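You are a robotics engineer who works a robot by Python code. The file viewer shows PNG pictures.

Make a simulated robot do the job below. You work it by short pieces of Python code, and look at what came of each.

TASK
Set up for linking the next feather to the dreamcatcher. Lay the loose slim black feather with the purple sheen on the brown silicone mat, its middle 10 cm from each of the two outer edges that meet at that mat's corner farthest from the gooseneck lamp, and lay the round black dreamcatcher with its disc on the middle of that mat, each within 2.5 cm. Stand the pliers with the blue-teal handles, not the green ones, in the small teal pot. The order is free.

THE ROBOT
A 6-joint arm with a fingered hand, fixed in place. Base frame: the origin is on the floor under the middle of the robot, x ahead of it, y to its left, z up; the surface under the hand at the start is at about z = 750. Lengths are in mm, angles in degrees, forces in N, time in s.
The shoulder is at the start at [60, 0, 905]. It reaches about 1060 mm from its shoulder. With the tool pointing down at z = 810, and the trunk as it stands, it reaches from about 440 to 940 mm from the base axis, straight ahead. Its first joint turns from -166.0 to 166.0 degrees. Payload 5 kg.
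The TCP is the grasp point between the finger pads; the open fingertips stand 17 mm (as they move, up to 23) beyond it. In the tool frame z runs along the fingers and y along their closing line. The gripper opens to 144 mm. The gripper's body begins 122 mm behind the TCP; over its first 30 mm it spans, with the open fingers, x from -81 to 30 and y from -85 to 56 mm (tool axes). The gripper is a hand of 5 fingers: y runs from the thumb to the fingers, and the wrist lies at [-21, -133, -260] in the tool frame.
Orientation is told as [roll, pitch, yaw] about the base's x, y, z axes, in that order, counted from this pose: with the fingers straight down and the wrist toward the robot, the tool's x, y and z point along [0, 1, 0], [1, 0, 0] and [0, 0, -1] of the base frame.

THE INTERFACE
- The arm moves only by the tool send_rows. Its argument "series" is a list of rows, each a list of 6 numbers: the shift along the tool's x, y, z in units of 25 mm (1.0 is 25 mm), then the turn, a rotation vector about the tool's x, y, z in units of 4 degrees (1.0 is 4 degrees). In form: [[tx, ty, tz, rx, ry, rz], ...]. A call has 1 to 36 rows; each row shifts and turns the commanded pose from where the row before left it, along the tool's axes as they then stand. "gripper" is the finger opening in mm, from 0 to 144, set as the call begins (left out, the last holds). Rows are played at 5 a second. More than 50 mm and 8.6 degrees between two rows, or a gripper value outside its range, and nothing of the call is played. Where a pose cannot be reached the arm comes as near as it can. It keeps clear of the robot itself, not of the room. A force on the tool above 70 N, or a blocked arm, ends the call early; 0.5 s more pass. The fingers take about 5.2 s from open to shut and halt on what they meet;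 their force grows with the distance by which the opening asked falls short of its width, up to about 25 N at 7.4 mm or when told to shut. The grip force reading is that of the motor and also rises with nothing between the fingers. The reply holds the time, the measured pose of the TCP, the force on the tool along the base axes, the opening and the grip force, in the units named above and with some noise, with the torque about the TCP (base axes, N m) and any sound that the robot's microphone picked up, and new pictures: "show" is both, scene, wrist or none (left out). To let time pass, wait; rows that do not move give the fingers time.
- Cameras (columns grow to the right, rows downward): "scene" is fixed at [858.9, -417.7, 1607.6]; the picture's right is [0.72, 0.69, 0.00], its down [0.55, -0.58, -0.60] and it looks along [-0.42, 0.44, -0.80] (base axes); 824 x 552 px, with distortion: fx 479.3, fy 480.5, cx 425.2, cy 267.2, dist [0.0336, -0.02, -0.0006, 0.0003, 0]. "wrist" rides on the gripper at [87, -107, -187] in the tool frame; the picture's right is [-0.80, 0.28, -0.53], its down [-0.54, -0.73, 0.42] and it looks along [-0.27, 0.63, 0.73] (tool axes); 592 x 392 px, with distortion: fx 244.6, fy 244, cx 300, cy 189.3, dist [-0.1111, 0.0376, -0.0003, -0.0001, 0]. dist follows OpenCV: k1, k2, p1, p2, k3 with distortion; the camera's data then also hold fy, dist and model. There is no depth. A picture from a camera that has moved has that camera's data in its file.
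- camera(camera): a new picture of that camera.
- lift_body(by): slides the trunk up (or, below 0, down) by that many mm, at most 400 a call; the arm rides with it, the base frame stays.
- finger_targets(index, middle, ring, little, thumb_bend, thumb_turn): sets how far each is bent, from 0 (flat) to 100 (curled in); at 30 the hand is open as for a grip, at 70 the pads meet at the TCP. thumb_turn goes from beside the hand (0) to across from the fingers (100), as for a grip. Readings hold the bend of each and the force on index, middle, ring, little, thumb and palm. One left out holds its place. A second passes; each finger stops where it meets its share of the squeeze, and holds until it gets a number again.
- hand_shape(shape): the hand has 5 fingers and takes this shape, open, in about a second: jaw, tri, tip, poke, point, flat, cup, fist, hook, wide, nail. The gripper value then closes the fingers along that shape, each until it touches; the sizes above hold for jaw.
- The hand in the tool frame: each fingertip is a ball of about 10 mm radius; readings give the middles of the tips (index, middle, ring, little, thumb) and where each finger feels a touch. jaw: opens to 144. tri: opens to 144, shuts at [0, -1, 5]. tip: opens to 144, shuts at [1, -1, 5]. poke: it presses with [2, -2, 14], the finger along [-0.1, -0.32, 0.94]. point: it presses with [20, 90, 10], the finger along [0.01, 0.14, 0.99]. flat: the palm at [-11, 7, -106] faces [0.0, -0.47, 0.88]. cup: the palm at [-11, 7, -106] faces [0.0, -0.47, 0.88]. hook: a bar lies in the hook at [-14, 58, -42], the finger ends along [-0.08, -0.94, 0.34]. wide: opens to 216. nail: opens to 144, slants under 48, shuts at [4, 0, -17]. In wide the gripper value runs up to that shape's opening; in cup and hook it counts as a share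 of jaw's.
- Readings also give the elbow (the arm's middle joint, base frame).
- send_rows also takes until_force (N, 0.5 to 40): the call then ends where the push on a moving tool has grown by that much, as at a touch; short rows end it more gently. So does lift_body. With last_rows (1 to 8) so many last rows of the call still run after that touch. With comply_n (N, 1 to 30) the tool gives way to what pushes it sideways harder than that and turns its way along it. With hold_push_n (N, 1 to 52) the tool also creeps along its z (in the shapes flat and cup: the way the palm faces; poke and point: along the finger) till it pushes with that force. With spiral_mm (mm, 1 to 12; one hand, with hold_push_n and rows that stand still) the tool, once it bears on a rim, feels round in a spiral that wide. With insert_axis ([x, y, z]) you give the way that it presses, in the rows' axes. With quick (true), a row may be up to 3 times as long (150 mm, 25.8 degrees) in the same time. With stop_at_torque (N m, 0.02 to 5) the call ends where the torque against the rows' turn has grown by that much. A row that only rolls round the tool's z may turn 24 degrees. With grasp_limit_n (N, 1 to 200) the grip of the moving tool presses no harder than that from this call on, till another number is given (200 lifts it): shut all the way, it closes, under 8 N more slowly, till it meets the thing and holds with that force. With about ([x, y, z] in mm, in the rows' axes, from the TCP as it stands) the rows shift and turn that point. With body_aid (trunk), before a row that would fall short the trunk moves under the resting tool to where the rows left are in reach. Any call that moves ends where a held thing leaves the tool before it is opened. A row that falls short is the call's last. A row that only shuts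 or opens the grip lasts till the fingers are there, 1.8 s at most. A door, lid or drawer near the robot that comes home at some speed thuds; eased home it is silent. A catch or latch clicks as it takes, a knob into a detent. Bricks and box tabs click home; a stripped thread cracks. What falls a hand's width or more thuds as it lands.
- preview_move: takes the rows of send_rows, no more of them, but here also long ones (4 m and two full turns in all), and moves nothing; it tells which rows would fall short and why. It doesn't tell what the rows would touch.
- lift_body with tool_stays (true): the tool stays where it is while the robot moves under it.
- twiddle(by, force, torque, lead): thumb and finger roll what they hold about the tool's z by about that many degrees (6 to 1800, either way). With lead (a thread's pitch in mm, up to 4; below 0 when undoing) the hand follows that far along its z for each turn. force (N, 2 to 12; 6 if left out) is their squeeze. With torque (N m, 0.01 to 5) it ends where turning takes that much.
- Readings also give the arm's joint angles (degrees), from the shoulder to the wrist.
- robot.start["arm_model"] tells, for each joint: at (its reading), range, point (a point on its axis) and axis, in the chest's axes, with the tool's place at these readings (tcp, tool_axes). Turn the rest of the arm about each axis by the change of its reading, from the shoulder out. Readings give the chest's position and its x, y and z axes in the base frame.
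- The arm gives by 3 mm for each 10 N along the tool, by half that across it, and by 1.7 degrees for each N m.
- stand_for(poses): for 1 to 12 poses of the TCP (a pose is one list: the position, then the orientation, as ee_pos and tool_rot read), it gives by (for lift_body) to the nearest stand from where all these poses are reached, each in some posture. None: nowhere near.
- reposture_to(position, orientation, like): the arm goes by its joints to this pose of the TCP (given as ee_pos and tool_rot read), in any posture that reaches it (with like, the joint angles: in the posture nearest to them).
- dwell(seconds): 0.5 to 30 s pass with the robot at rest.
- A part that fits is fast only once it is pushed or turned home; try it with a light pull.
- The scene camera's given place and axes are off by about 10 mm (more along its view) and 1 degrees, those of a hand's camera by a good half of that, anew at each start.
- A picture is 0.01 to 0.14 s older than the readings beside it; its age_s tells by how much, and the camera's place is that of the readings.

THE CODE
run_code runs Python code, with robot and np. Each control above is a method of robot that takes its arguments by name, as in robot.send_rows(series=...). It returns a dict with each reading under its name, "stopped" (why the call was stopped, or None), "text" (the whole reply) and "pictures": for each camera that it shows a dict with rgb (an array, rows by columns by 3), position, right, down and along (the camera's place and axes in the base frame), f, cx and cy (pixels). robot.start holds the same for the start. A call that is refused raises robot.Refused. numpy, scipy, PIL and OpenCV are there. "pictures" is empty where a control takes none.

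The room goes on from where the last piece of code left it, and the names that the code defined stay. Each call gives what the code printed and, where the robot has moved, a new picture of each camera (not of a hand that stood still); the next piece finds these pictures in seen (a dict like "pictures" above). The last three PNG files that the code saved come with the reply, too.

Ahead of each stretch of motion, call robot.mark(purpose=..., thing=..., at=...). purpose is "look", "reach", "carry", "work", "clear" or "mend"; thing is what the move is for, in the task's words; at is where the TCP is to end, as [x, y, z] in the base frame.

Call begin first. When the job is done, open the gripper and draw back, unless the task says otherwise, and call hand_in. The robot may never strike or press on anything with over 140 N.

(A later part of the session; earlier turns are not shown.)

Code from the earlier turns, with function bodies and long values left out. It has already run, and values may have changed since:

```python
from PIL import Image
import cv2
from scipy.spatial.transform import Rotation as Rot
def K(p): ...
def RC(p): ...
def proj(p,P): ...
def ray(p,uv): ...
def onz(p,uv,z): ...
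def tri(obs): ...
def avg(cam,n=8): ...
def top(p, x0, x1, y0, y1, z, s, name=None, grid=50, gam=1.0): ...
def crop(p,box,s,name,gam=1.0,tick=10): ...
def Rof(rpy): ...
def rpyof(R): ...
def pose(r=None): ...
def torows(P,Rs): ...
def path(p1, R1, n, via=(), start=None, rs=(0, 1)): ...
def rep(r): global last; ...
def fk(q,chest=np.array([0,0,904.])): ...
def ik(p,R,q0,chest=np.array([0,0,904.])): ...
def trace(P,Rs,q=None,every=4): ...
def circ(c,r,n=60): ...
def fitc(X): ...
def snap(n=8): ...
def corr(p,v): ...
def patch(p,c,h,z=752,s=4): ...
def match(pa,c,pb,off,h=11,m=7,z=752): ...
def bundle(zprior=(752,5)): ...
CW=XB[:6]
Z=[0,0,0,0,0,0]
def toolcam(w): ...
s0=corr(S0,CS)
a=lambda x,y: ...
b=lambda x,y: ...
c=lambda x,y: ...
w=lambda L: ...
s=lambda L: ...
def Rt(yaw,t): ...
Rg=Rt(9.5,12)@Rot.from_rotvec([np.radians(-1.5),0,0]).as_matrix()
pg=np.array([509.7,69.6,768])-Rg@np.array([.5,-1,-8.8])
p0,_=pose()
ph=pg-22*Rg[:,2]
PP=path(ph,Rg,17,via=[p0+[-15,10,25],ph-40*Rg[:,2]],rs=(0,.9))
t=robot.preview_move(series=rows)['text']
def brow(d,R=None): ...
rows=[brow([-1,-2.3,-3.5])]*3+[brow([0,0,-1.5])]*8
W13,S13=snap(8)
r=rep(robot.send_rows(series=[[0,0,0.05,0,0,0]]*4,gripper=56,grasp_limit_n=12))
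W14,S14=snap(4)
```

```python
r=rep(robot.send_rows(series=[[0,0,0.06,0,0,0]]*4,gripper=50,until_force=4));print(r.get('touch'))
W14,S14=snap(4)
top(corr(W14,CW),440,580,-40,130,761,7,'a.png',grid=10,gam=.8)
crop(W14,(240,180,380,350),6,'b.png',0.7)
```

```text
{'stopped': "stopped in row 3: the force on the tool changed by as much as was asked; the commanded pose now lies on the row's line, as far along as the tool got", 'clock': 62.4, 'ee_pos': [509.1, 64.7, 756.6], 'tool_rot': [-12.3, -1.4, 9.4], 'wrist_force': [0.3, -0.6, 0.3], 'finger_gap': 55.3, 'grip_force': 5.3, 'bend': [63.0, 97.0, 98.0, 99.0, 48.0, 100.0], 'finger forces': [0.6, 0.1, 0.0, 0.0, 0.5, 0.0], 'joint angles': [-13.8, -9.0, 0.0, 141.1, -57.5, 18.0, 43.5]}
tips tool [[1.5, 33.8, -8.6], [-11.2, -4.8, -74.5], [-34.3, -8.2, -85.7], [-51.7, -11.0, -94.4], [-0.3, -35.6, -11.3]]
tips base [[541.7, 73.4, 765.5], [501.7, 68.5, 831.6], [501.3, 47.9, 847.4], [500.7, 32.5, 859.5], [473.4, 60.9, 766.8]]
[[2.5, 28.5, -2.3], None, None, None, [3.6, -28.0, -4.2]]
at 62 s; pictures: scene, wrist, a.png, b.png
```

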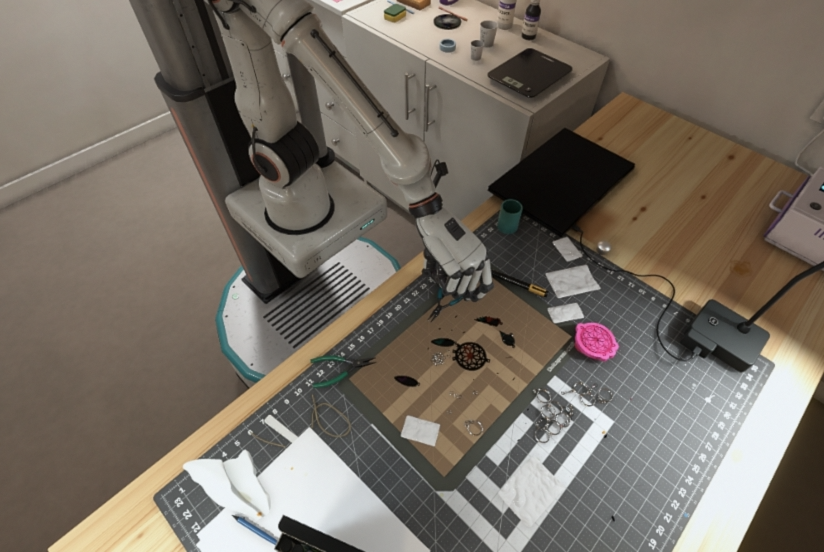

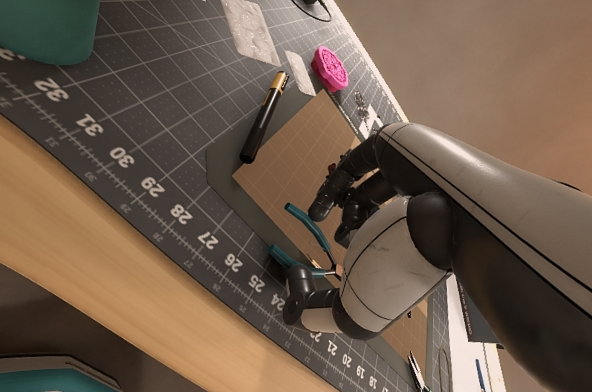

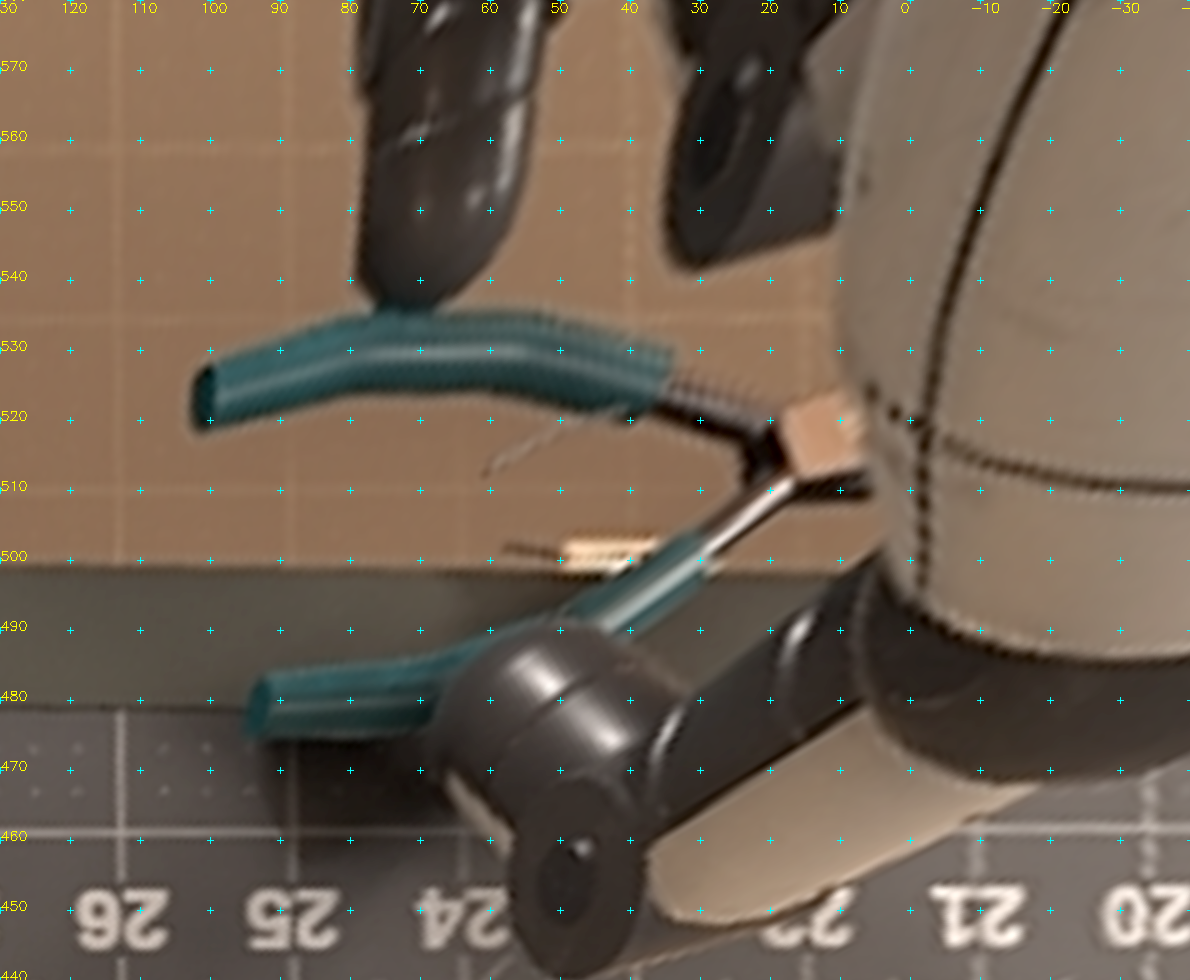

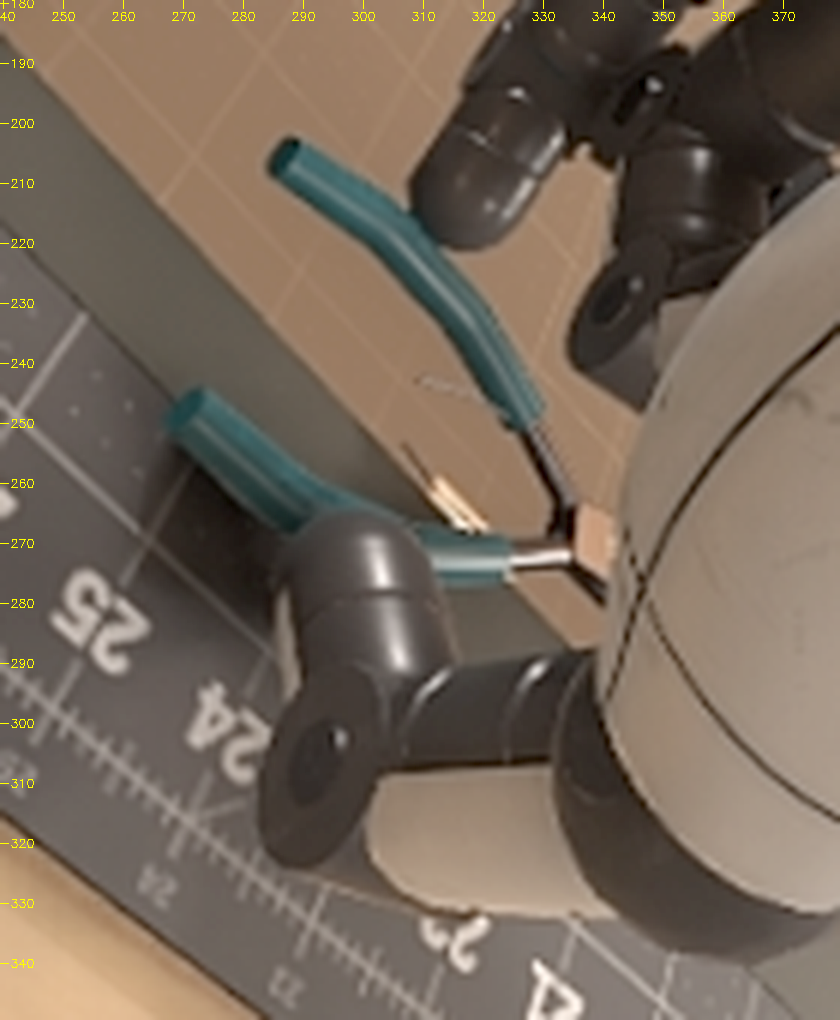

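```python
r=rep(robot.send_rows(series=[Z]*6,gripper=0,grasp_limit_n=12,hold_push_n=2));print(r.get('touch'))
W14,S14=snap(4)
top(corr(W14,CW),440,580,-40,130,761,7,'a.png',grid=10,gam=.8)
crop(W14,(240,180,380,350),6,'b.png',0.7)
crop(S14,(400,260,500,340),10,'c.png',0.7)
```

```text
{'stopped': None, 'clock': 64.7, 'ee_pos': [509.3, 62.6, 755.3], 'tool_rot': [-12.3, -1.4, 9.4], 'wrist_force': [0.9, 0.1, 0.5], 'finger_gap': 50.6, 'grip_force': 5.2, 'bend': [66.0, 97.0, 98.0, 99.0, 47.0, 100.0], 'finger forces': [1.0, 0.0, 0.0, 0.0, 0.6, 0.1], 'joint angles': [-13.6, -8.7, 0.0, 141.4, -58.9, 17.5, 45.1]}
tips tool [[2.2, 32.8, -12.6], [-11.2, -4.8, -74.5], [-34.3, -8.2, -85.7], [-51.7, -11.0, -94.4], [1.3, -33.1, -14.1]]
tips base [[540.6, 72.7, 767.9], [501.9, 66.4, 830.3], [501.5, 45.8, 846.1], [500.9, 30.4, 858.2], [475.6, 61.4, 768.0]]
[[3.8, 25.8, -8.6], None, None, None, [3.4, -25.9, -8.3]]
at 65 s; pictures: scene, wrist, a.png, b.png, c.png
```

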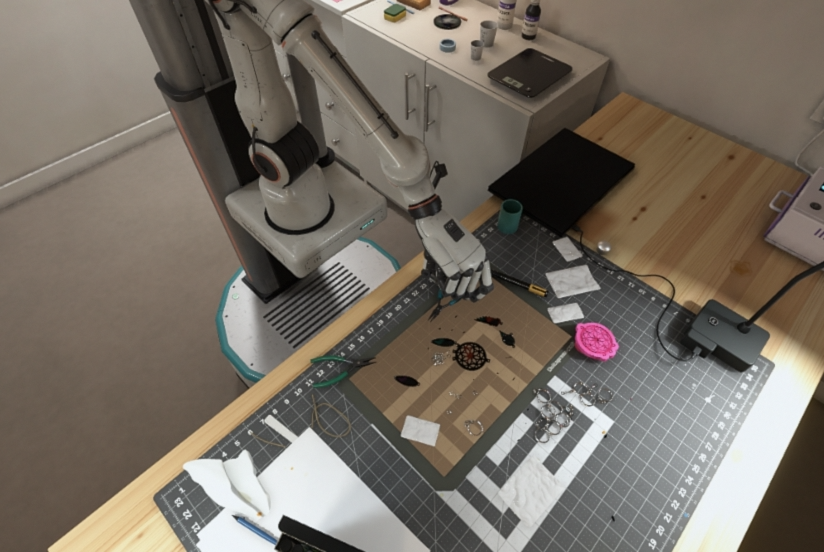

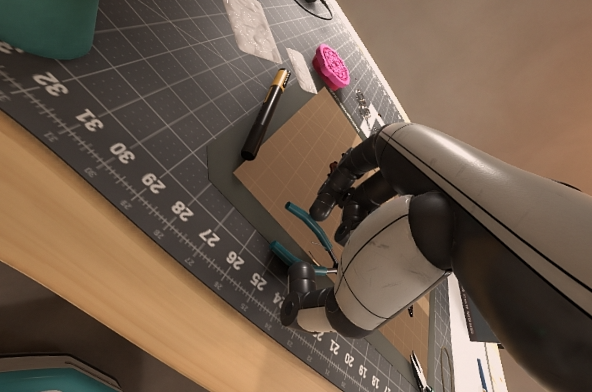

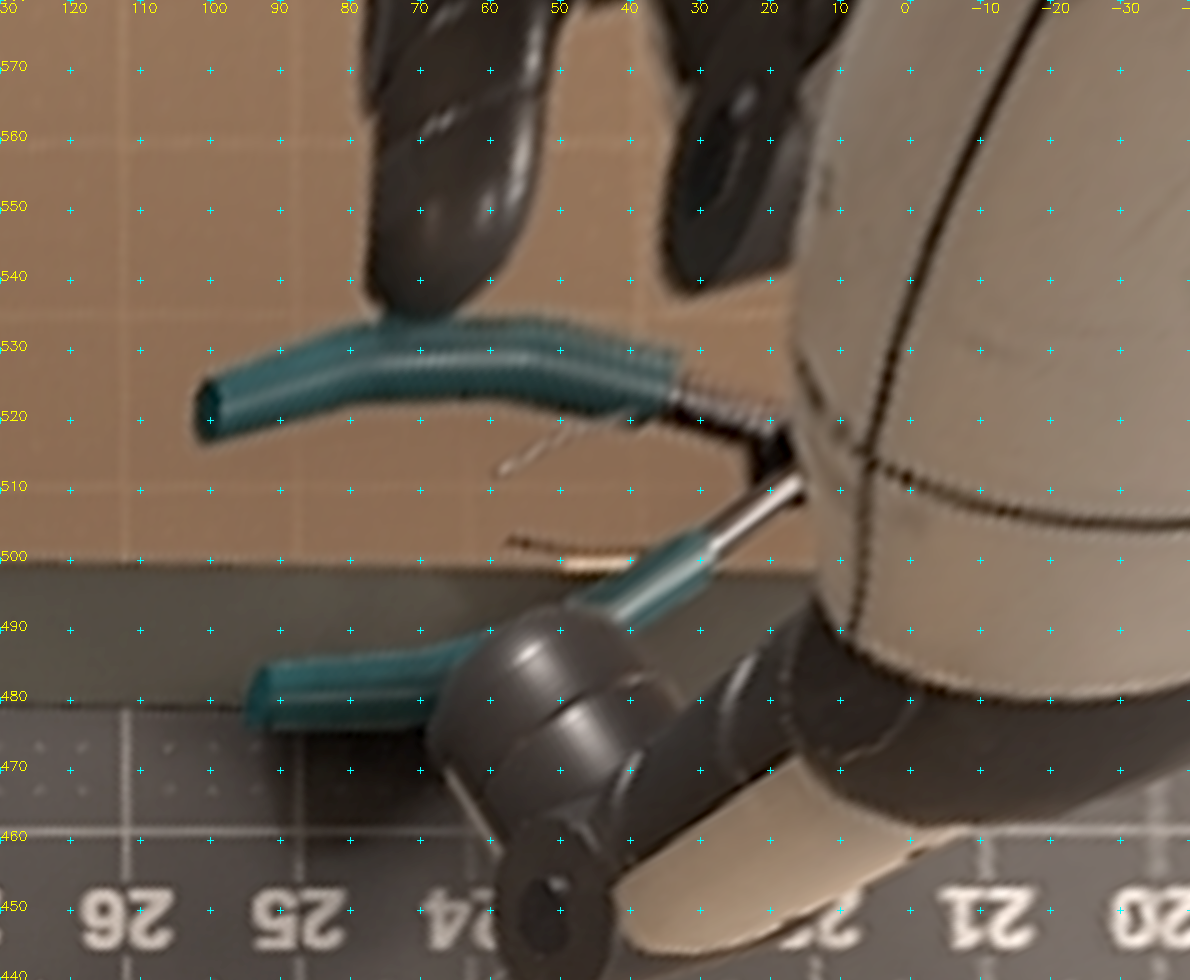

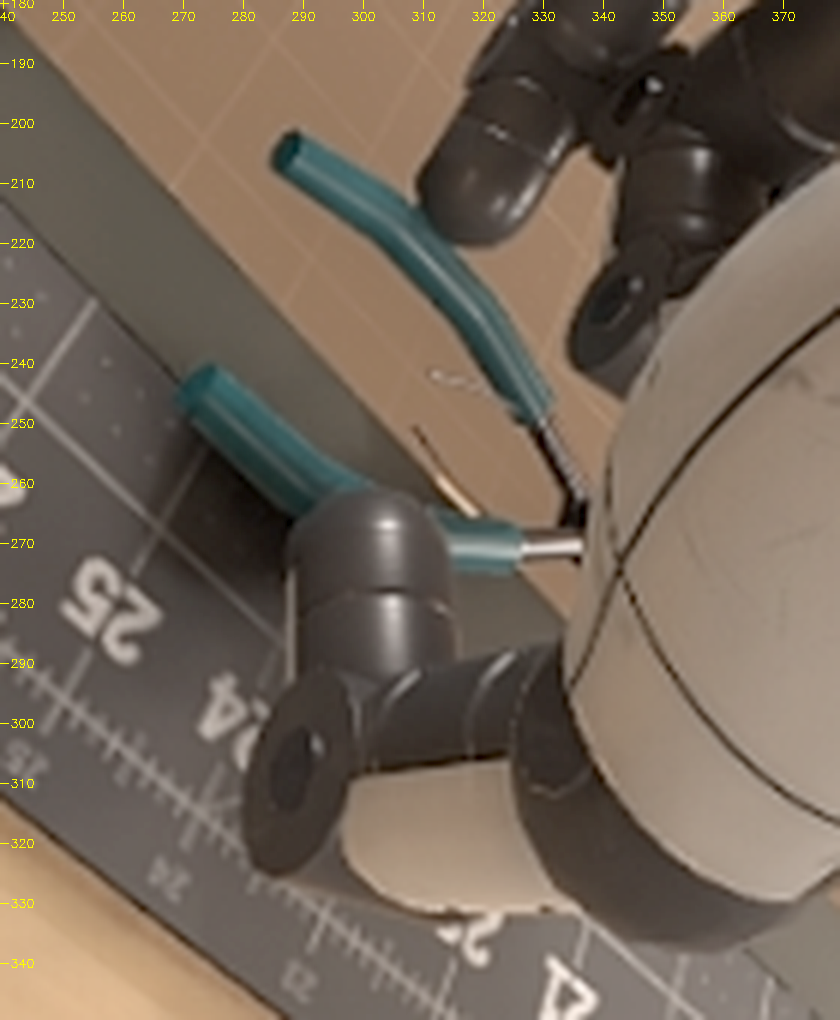

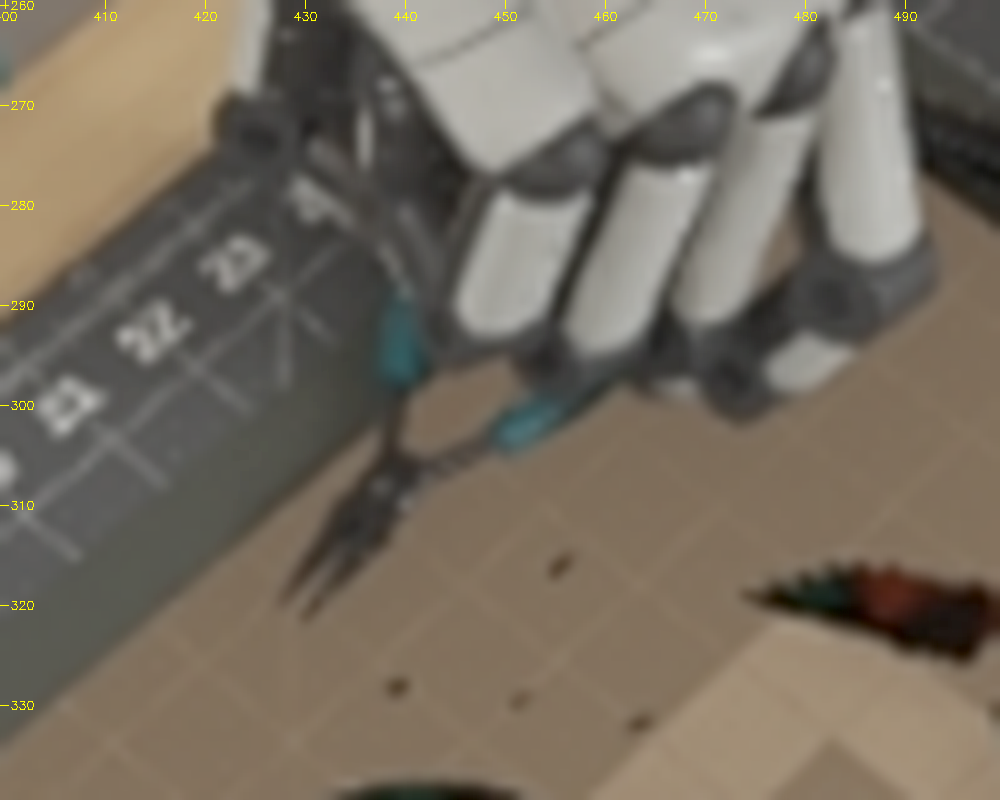

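```python
r=rep(robot.send_rows(series=[Z]*8,hold_push_n=2));print(r.get('touch'))
W14,S14=snap(4)
crop(W14,(240,180,380,350),6,'b.png',0.7)
crop(S14,(400,260,500,340),10,'c.png',0.7)
```

```text
{'stopped': None, 'clock': 66.8, 'ee_pos': [507.7, 63.6, 752.9], 'tool_rot': [-12.2, -1.5, 9.4], 'wrist_force': [-0.8, 0.3, 2.9], 'finger_gap': 38.5, 'grip_force': 11.2, 'bend': [70.0, 100.0, 100.0, 100.0, 48.0, 100.0], 'finger forces': [6.6, 0.0, 0.0, 0.1, 6.3, 0.1], 'joint angles': [-13.5, -8.4, 0.0, 141.6, -60.7, 17.1, 47.1]}
tips tool [[3.0, 29.5, -16.3], [-12.5, -3.5, -82.8], [-35.2, -6.0, -91.4], [-53.2, -8.5, -99.7], [4.0, -29.8, -18.2]]
tips base [[535.4, 74.6, 769.0], [501.2, 67.9, 836.4], [501.7, 47.3, 849.5], [501.6, 31.2, 861.3], [476.6, 66.3, 769.1]]
[[-3.2, 23.1, -6.3], None, None, None, [-3.1, -22.2, -7.5]]
at 67 s; pictures: scene, wrist, b.png, c.png
```

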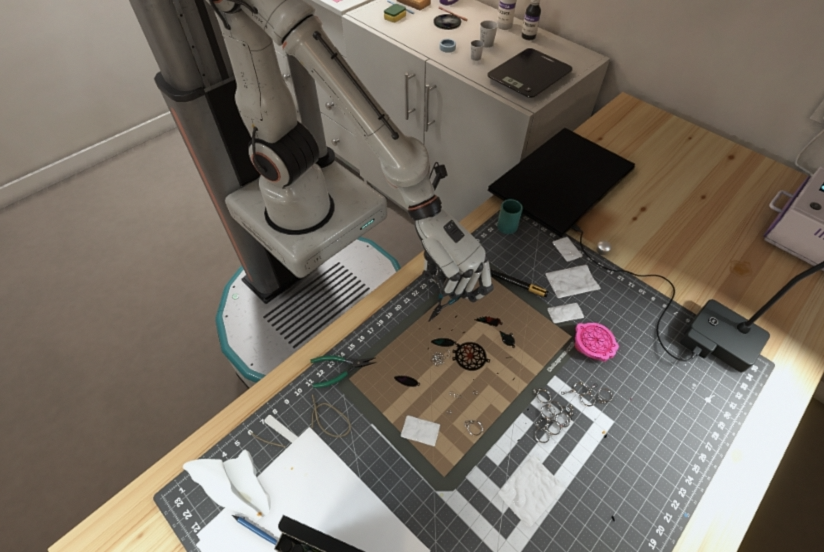

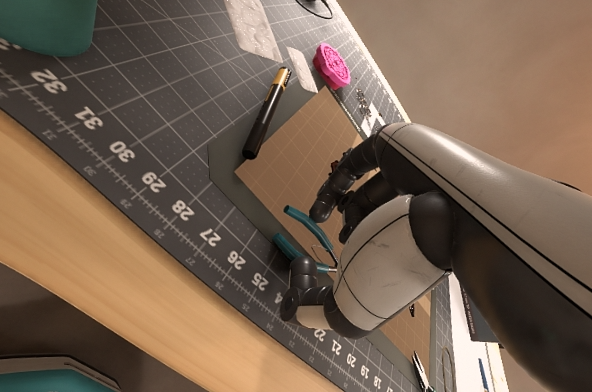

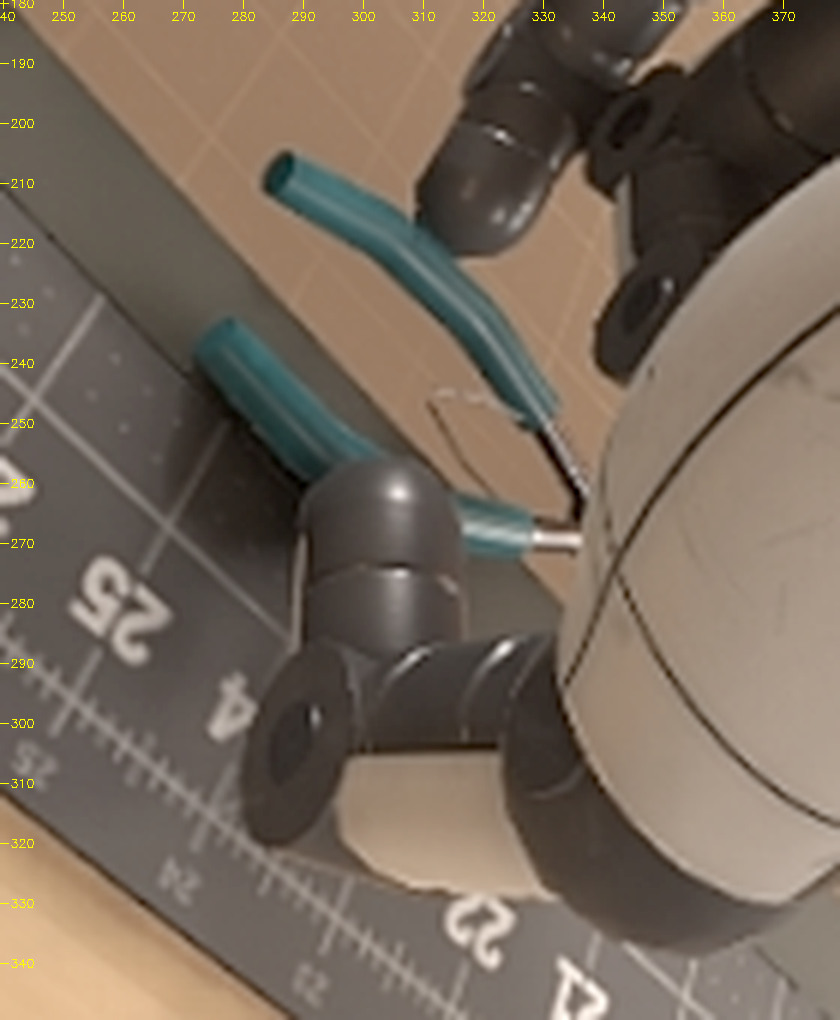

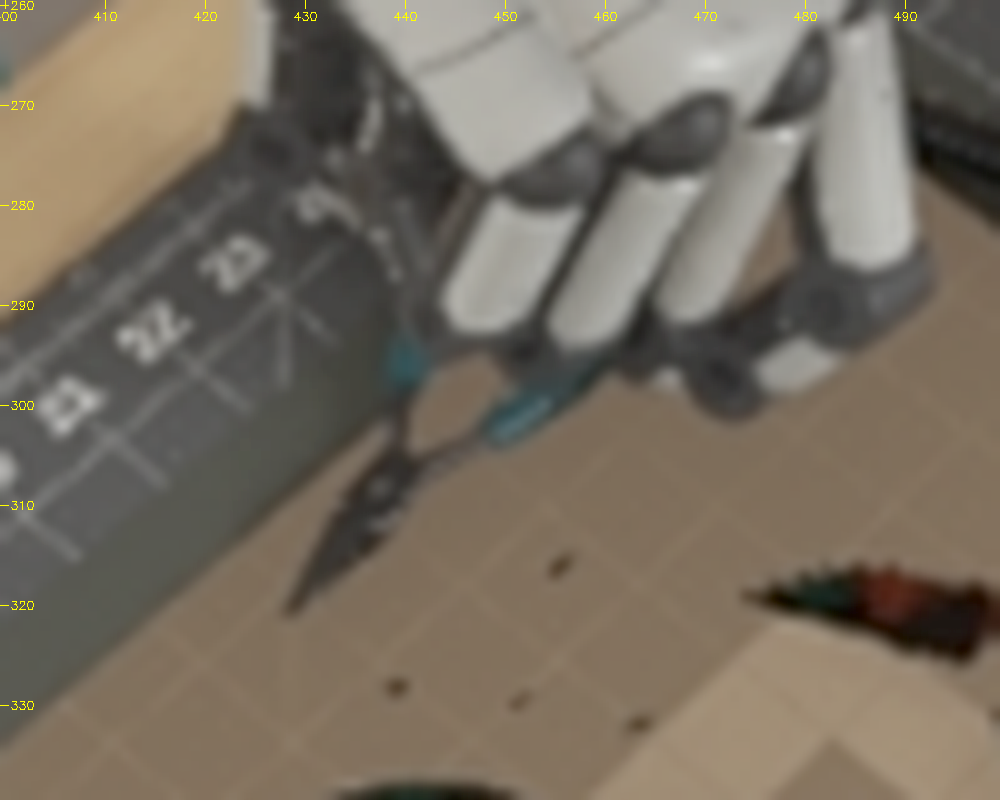

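```python
G0=pose()
robot.mark(purpose='carry',thing='pliers with the blue-teal handles',at=[475,300,850])
p0,Ra=pose()
PP=path(p0+[0,-2,30],Ra@Rot.from_rotvec([0,np.radians(8),0]).as_matrix(),7)
r=rep(robot.send_rows(series=torows(*PP),grasp_limit_n=16));print(r.get('touch'))
W15,S15=snap(4)
crop(W15,(240,180,380,350),6,'b.png',0.7)
crop(S15,(400,250,500,340),10,'c.png',0.7)
```

```text
{'stopped': None, 'clock': 68.7, 'ee_pos': [508.3, 59.6, 778.8], 'tool_rot': [-4.4, -1.5, 9.6], 'wrist_force': [0.0, 0.3, -0.9], 'finger_gap': 36.4, 'grip_force': 15.9, 'bend': [70.0, 100.0, 100.0, 100.0, 48.0, 100.0], 'finger forces': [11.5, 0.0, 0.0, 0.0, 11.7, 0.1], 'joint angles': [-6.4, -12.2, 0.0, 140.0, -10.2, 15.7, -3.0]}
tips tool [[3.9, 29.3, -14.5], [-12.1, -3.3, -83.6], [-34.6, -6.0, -92.3], [-52.2, -8.1, -100.2], [3.2, -29.5, -17.0]]
tips base [[536.0, 69.4, 793.7], [503.8, 53.1, 863.0], [504.5, 31.2, 873.3], [505.0, 14.1, 882.5], [478.0, 59.0, 794.7]]
[[-1.2, 23.0, -5.8], None, None, None, [-2.8, -21.8, -6.9]]
at 69 s; pictures: scene, wrist, b.png, c.png
```

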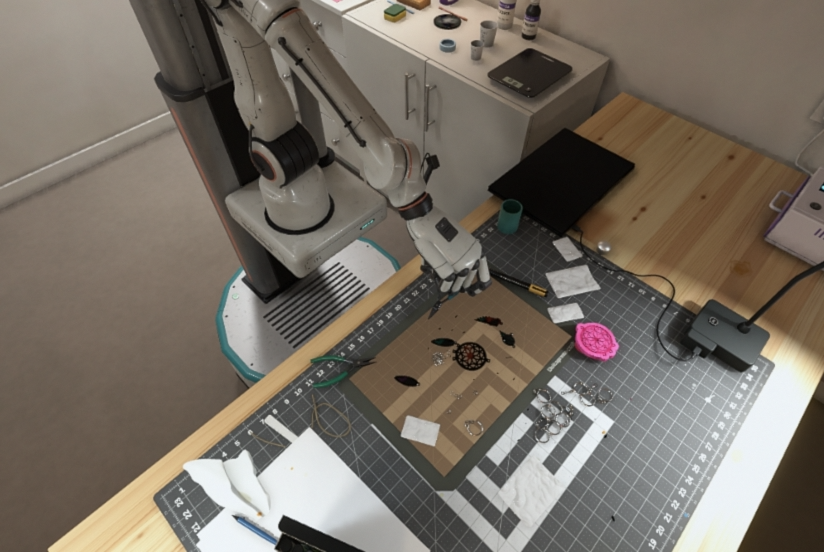

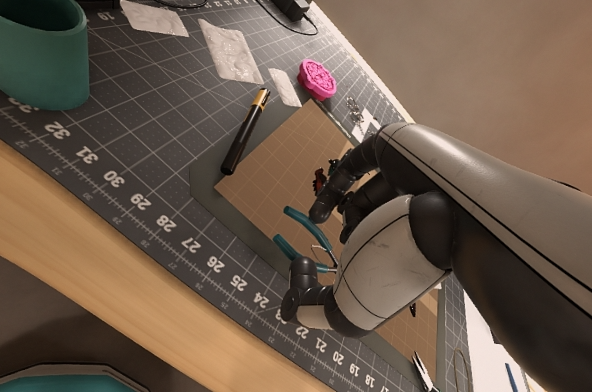

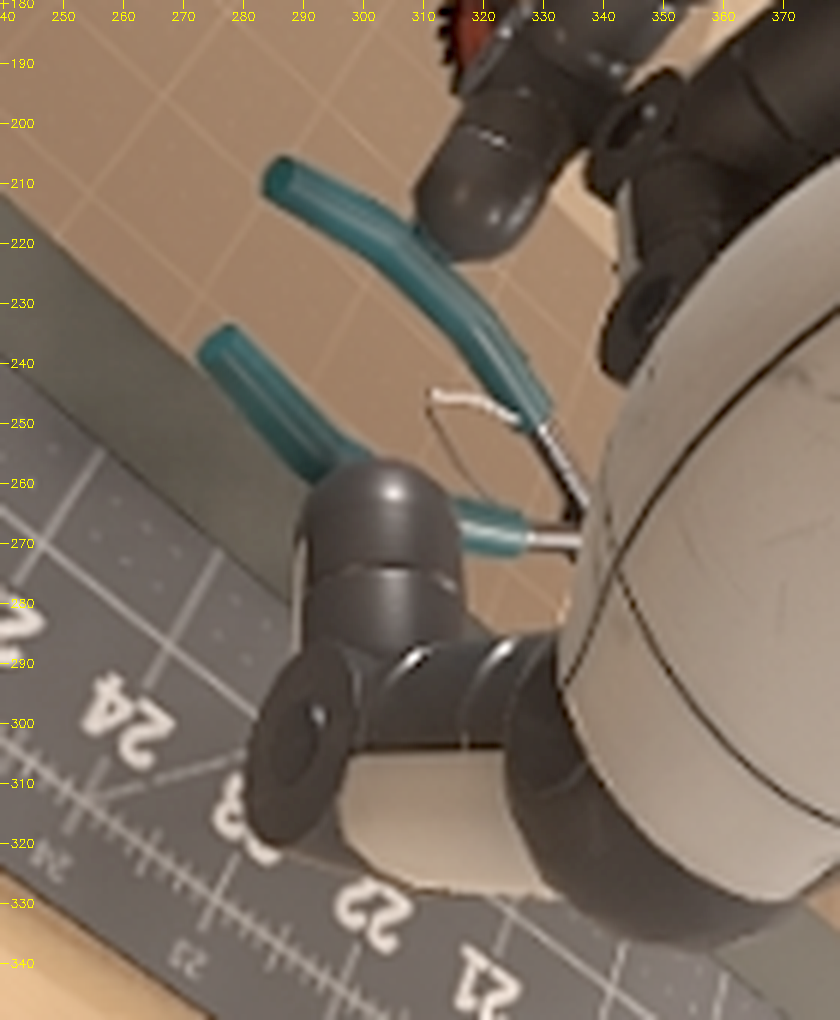

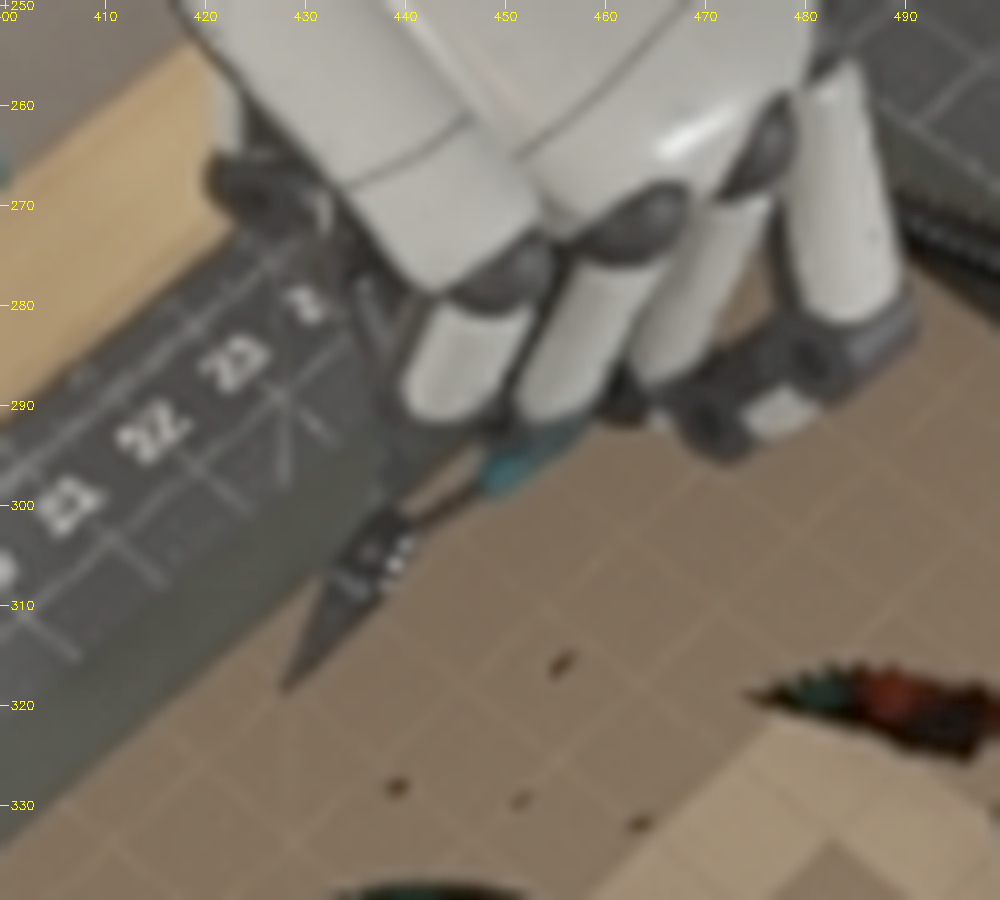

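```python
nose0=onz(s0,[(427.8,320.8)],759.5)[0]+[-1.5,-1.5,0]
NT=G0[1].T@(nose0-G0[0]);GT=np.array([-2.5,0.5,-7.])
ax=(NT-GT)/np.linalg.norm(NT-GT);print(nose0,NT,ax)
p0,Ra=pose();print('nose now',p0+Ra@NT,proj(s0,p0+Ra@NT+[1.5,1.5,0]))
def align(R,a,d):
    v=R@a;c=np.cross(v,d);return Rot.from_rotvec(c/np.linalg.norm(c)*np.arccos(v@d)).as_matrix()@R
Rp=Rt(18,-74);h=Rp[:,2].copy();h[2]=0;h/=np.linalg.norm(h)
dn=np.array([0,0,-1.])*np.cos(np.radians(4))+h*np.sin(np.radians(4))
Rp=align(Rp,ax,dn);print(np.round(Rp.T,2),rpyof(Rp))
POT=np.array([474.5,300,820.])
pa=POT-16*dn-Rp@NT;pe=POT+62*dn-Rp@NT;print(pa,pe)
PP=path(pa,Rp,24,via=[p0+[0,0,90],[485,200,960],pa-25*dn],rs=(0,.92));rows=torows(*PP)
HP=np.array([[-78,35,-65],[-82,40,-122],[-82,-85,-150],[-70,-133,-260],[-45,30,-45]])
for p,R in list(zip(*PP))[::2]:print(np.round(p),np.round(p+R@NT),np.round((p+HP@R.T)[:,2]))
print(np.round(pe+HP@Rp.T))
trace(*PP,every=3)
print(robot.preview_move(series=rows+torows([pa,pe],[Rp,Rp]))['text'])
```

```text
[521.08287306 -24.00898281 759.5       ] [-88.01736988  -0.93250468  12.25023239] [-0.97545795 -0.01633993  0.21957869]
nose now [522.31385176 -27.98728339 773.31594055] [[427.02593523 318.80976675]]
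[[-0.06  0.14  0.99]
 [ 0.95  0.31  0.02]
 [-0.3   0.94 -0.15]] [81.31451483 -0.92979574 17.87499022]
[473.99721066 299.90686583 924.82237131] [472.31584767 305.08156905 847.01237539]
[508.  60. 779.] [522. -28. 773.] [ 850.  908.  932. 1040.  828.]
[508.  60. 785.] [522. -28. 777.] [ 854.  912.  937. 1045.  833.]
[508.  63. 803.] [522. -23. 787.] [ 865.  922.  948. 1057.  846.]
[506.  75. 830.] [521.  -8. 803.] [ 881.  936.  963. 1073.  867.]
[502. 101. 864.] [517.  25. 821.] [ 897.  949.  975. 1083.  890.]
[496. 141. 896.] [510.  74. 839.] [ 909.  955.  980. 1080.  910.]
[489. 187. 921.] [501. 134. 851.] [ 913.  951.  972. 1059.  922.]
[483. 231. 936.] [492. 193. 856.] [ 907.  936.  952. 1024.  923.]
[478. 266. 940.] [484. 242. 854.] [894. 914. 925. 980. 917.]
[476. 287. 937.] [479. 276. 848.] [879. 891. 897. 938. 906.]
[474. 297. 931.] [476. 293. 842.] [867. 873. 877. 908. 895.]
[474. 300. 926.] [475. 299. 838.] [860. 865. 867. 894. 889.]
[474. 300. 925.] [475. 299. 836.] [858. 863. 865. 893. 888.]
[[530. 244. 780.]
 [552. 191. 785.]
 [442. 126. 787.]
 [428.  10. 815.]
 [517. 266. 810.]]
0 [508.  60. 779.] [ -7. -12.  -0. 140. -11.  15.  -2.] 0.0 wrist [ 370.   35. 1036.]
3 [508.  61. 792.] [ -3. -13.   0. 139.   8.  19. -22.] 0.0 wrist [ 375.   18. 1050.]
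6 [506.  75. 830.] [  3. -14.  -0. 135.  28.  33. -46.] 0.0 wrist [ 385.  -16. 1082.]
9 [499. 120. 880.] [  7. -13.   0. 130.  38.  50. -56.] 0.0 wrist [ 398.  -40. 1105.]
12 [489. 187. 921.] [  6. -11.   0. 130.  49.  62. -60.] 0.0 wrist [ 409.  -36. 1093.]
15 [480. 250. 939.] [  2.  -5.  -0. 132.  64.  70. -68.] 0.0 wrist [ 418.  -16. 1045.]
18 [476. 287. 937.] [ -1.   2.  -0. 134.  75.  79. -78.] 0.0 wrist [424.   3. 985.]
21 [474. 299. 928.] [ -2.   8.  -0. 135.  78.  85. -84.] 0.0 wrist [427.  10. 947.]
24 [474. 300. 925.] [ -2.   9.  -0. 135.  79.  86. -86.] 0.0 wrist [427.  11. 941.]
every row is in reach
fingertips at the last pose, as now bent (base frame): [[504.0, 301.0, 856.0], [496.0, 224.0, 851.0], [497.0, 211.0, 829.0], [498.0, 202.0, 813.0], [449.0, 281.0, 854.0]]
at 69 s; pictures: scene, wrist
```

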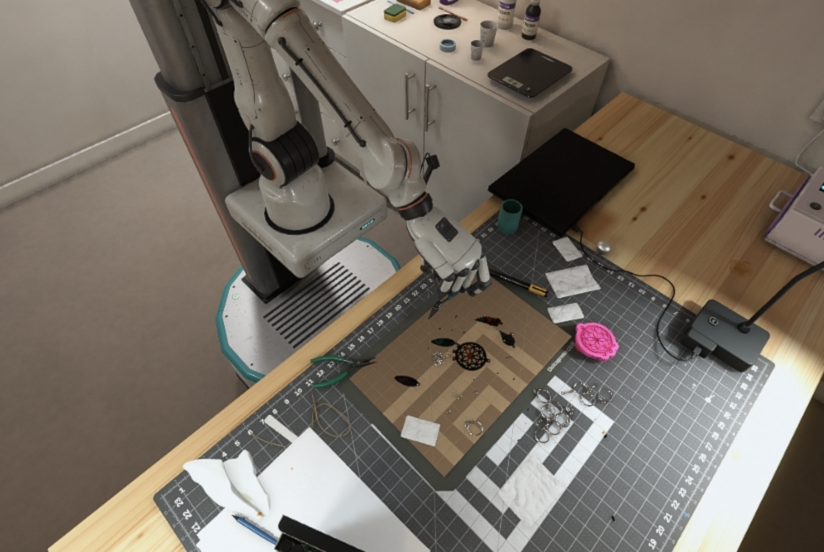

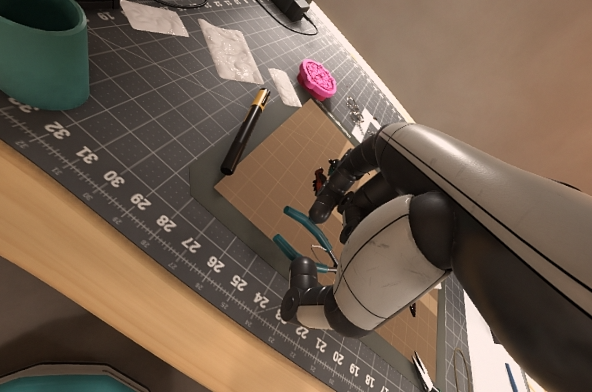

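```python
dn=np.array([0,0,-1.])*np.cos(np.radians(6))-h*np.sin(np.radians(6))
Rp=align(Rp,ax,dn);print(np.round(Rp.T,2),rpyof(Rp))
pa=POT-16*dn-Rp@NT;pe=POT+62*dn-Rp@NT;print(pa,pe,np.round(pe+HP@Rp.T))
PP=path(pa,Rp,24,via=[p0+[0,0,90],[485,200,955],pa-20*dn],rs=(0,.92));rows=torows(*PP)
t=robot.preview_move(series=rows+torows([pa,pe],[Rp,Rp]))['text'];print(t)
robot.mark(purpose='carry',thing='pliers with the blue-teal handles',at=pe.tolist())
if t.startswith('every'):
    r=rep(robot.send_rows(series=rows));print(r.get('touch'))
    W16,S16=snap(6)
    p,R=pose();print('nose',p+R@NT,proj(s0,p+R@NT),proj(corr(W16,CW),p+R@NT))
    im=W16['rgb'].copy()
    for uv in proj(corr(W16,CW),circ(POT,24,30)):im[int(round(uv[1])),int(round(uv[0]))]=(255,0,0)
    crop(im,(240,180,400,350),6,'b.png',0.7)
    crop(S16,(470,140,570,250),9,'c.png',0.7)
```

```text
[[-0.11  0.3   0.95]
 [ 0.95  0.31  0.02]
 [-0.29  0.9  -0.32]] [71.31318667 -0.93737653 18.0383611 ]
[468.37273085 317.21723474 923.21828519] [470.89221444 309.4630616  845.64557736] [[532. 238. 793.]
 [553. 187. 808.]
 [443. 123. 815.]
 [427.  13. 860.]
 [518. 265. 818.]]
every row is in reach
fingertips at the last pose, as now bent (base frame): [[502.0, 307.0, 857.0], [494.0, 230.0, 864.0], [496.0, 214.0, 845.0], [498.0, 202.0, 831.0], [447.0, 286.0, 856.0]]
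{'stopped': None, 'clock': 73.9, 'ee_pos': [468.6, 319.0, 925.6], 'tool_rot': [71.8, -1.0, 18.0], 'wrist_force': [0.4, 0.5, -0.2], 'finger_gap': 35.2, 'grip_force': 15.5, 'bend': [70.0, 100.0, 100.0, 100.0, 48.0, 100.0], 'finger forces': [12.7, 0.0, 0.0, 0.0, 12.5, 0.0], 'joint angles': [-5.5, 1.8, 0.0, 134.9, 79.3, 73.0, -78.2]}
tips tool [[3.9, 29.3, -14.5], [-12.1, -3.3, -83.6], [-34.6, -6.0, -92.3], [-52.2, -8.1, -100.2], [1.6, -29.5, -17.2]]
tips base [[500.2, 316.1, 934.3], [490.9, 238.8, 940.2], [493.4, 223.5, 921.5], [495.7, 210.6, 907.2], [445.3, 294.8, 932.0]]
[[-2.4, 23.0, -4.6], None, None, None, [-3.3, -21.0, -5.9]]
nose [474.0636298  304.1058639  838.15682634] [[513.80111134 199.62250023]] [[359.84786365 286.26562739]]
at 74 s; pictures: scene, wrist, b.png, c.png
```

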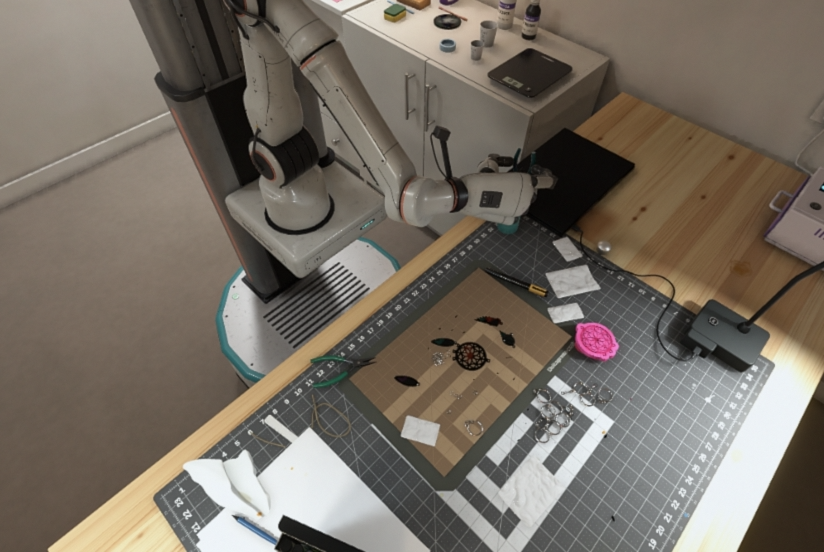

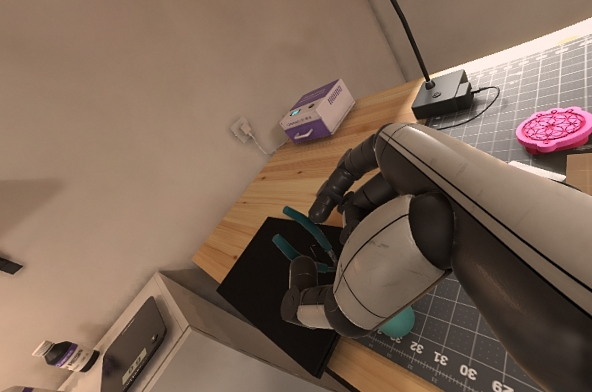

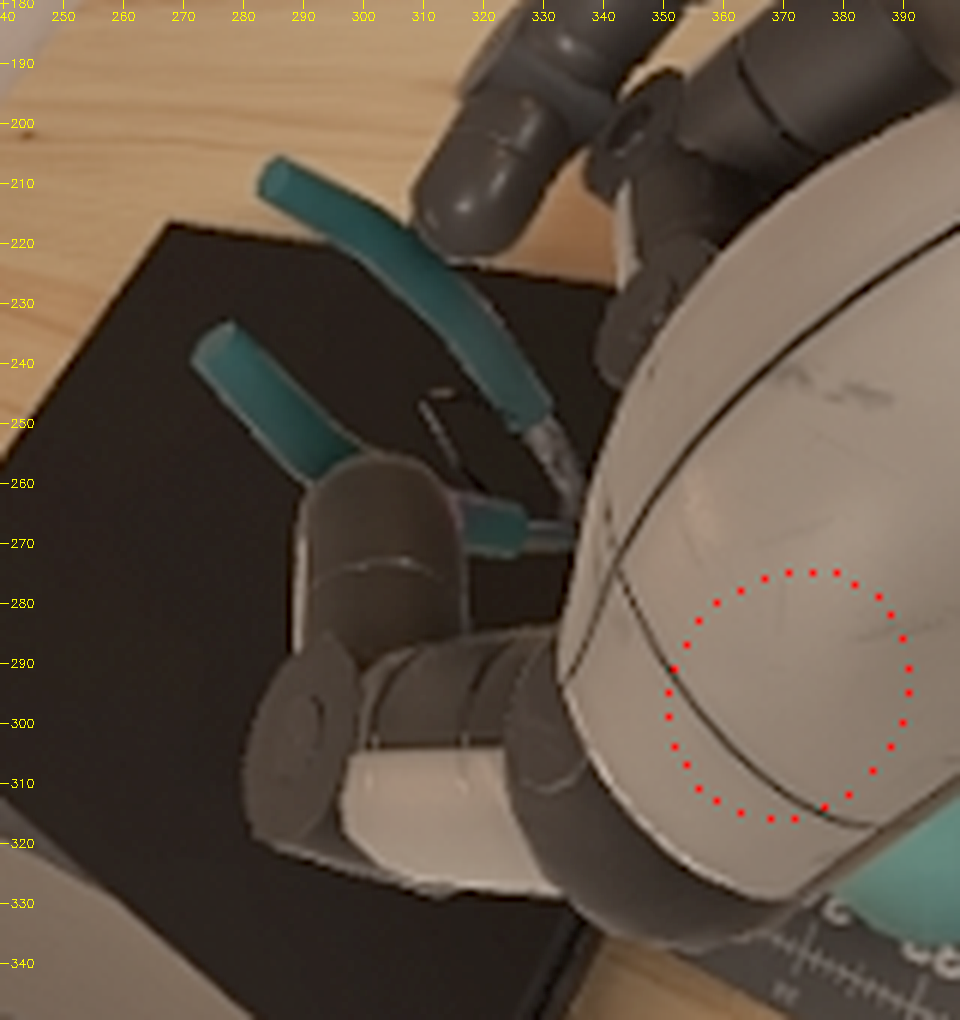

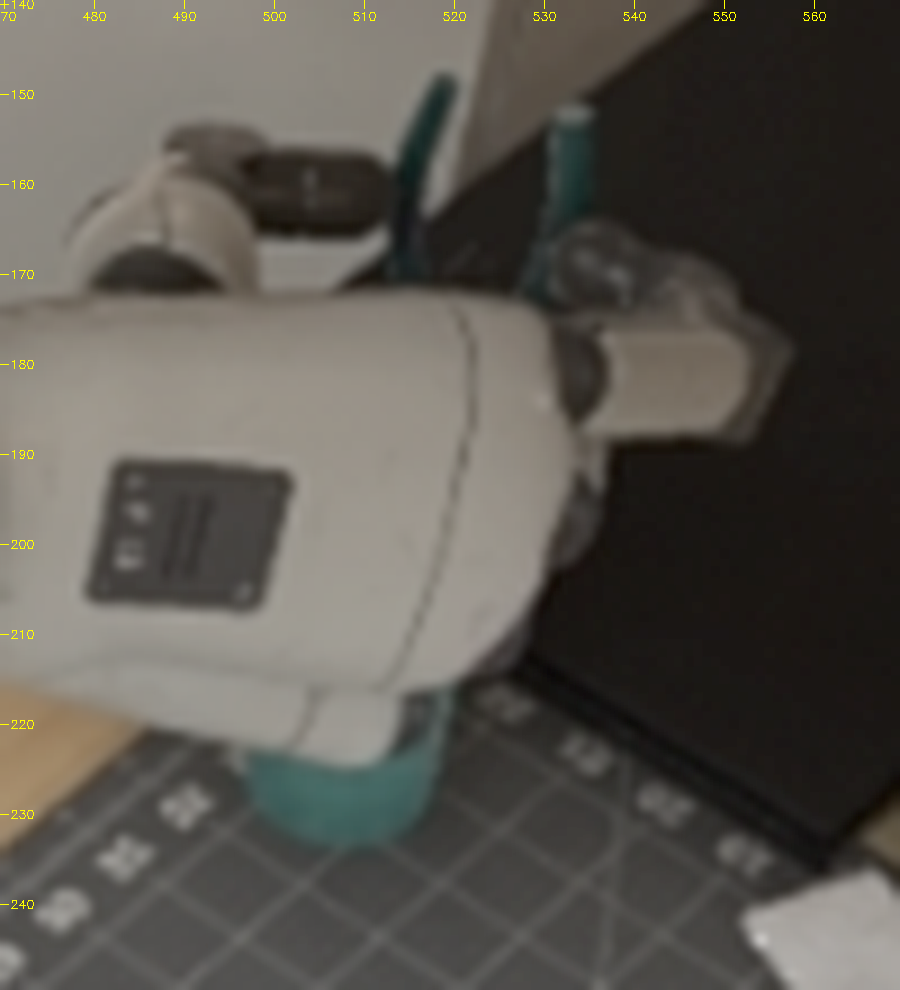

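```python
w16=corr(W16,CW)
im=top(w16,420,530,240,360,754,8,None,grid=10,gam=.7)
cv2.circle(im,(int((360-300)*8),int((530-474.5)*8)),24*8,(255,0,0),1);Image.fromarray(im).save('a.png')
for c in [(452,238),(452,213),(452,188),(452,262)]:
    c2,sc=match(w16,c,s0,np.array([0,0]),z=754);print(c2-c,sc)
p,R=pose()
for u,v in [((285.3,208.8),(533.2,151.8)),((275,236.3),(519,148.3))]:
    X,e=tri([(w16,u),(s0,v)]);print(X,R.T@(X-p),e)
print('expected ends mid',NT-ax*122)
```

```text
[-0.75  3.25] 0.9221593737602234
[-0.5   3.25] 0.9523103833198547
[-2.    1.25] 0.6300963759422302
[-0.75  3.  ] 0.938845157623291
[482.53145144 322.36482769 963.17816108] [ 35.11075455  14.94303961 -12.70693027] [array([-2.4, -0.9]), array([-0.3,  1.1])]
[454.82164763 311.5648946  962.67122823] [ 34.5878723  -14.75223785 -14.33353819] [array([-2.4, -0.8]), array([-0.3,  1. ])]
expected ends mid [ 30.98849956   1.06096712 -14.53836794]
at 74 s; pictures: a.png
```

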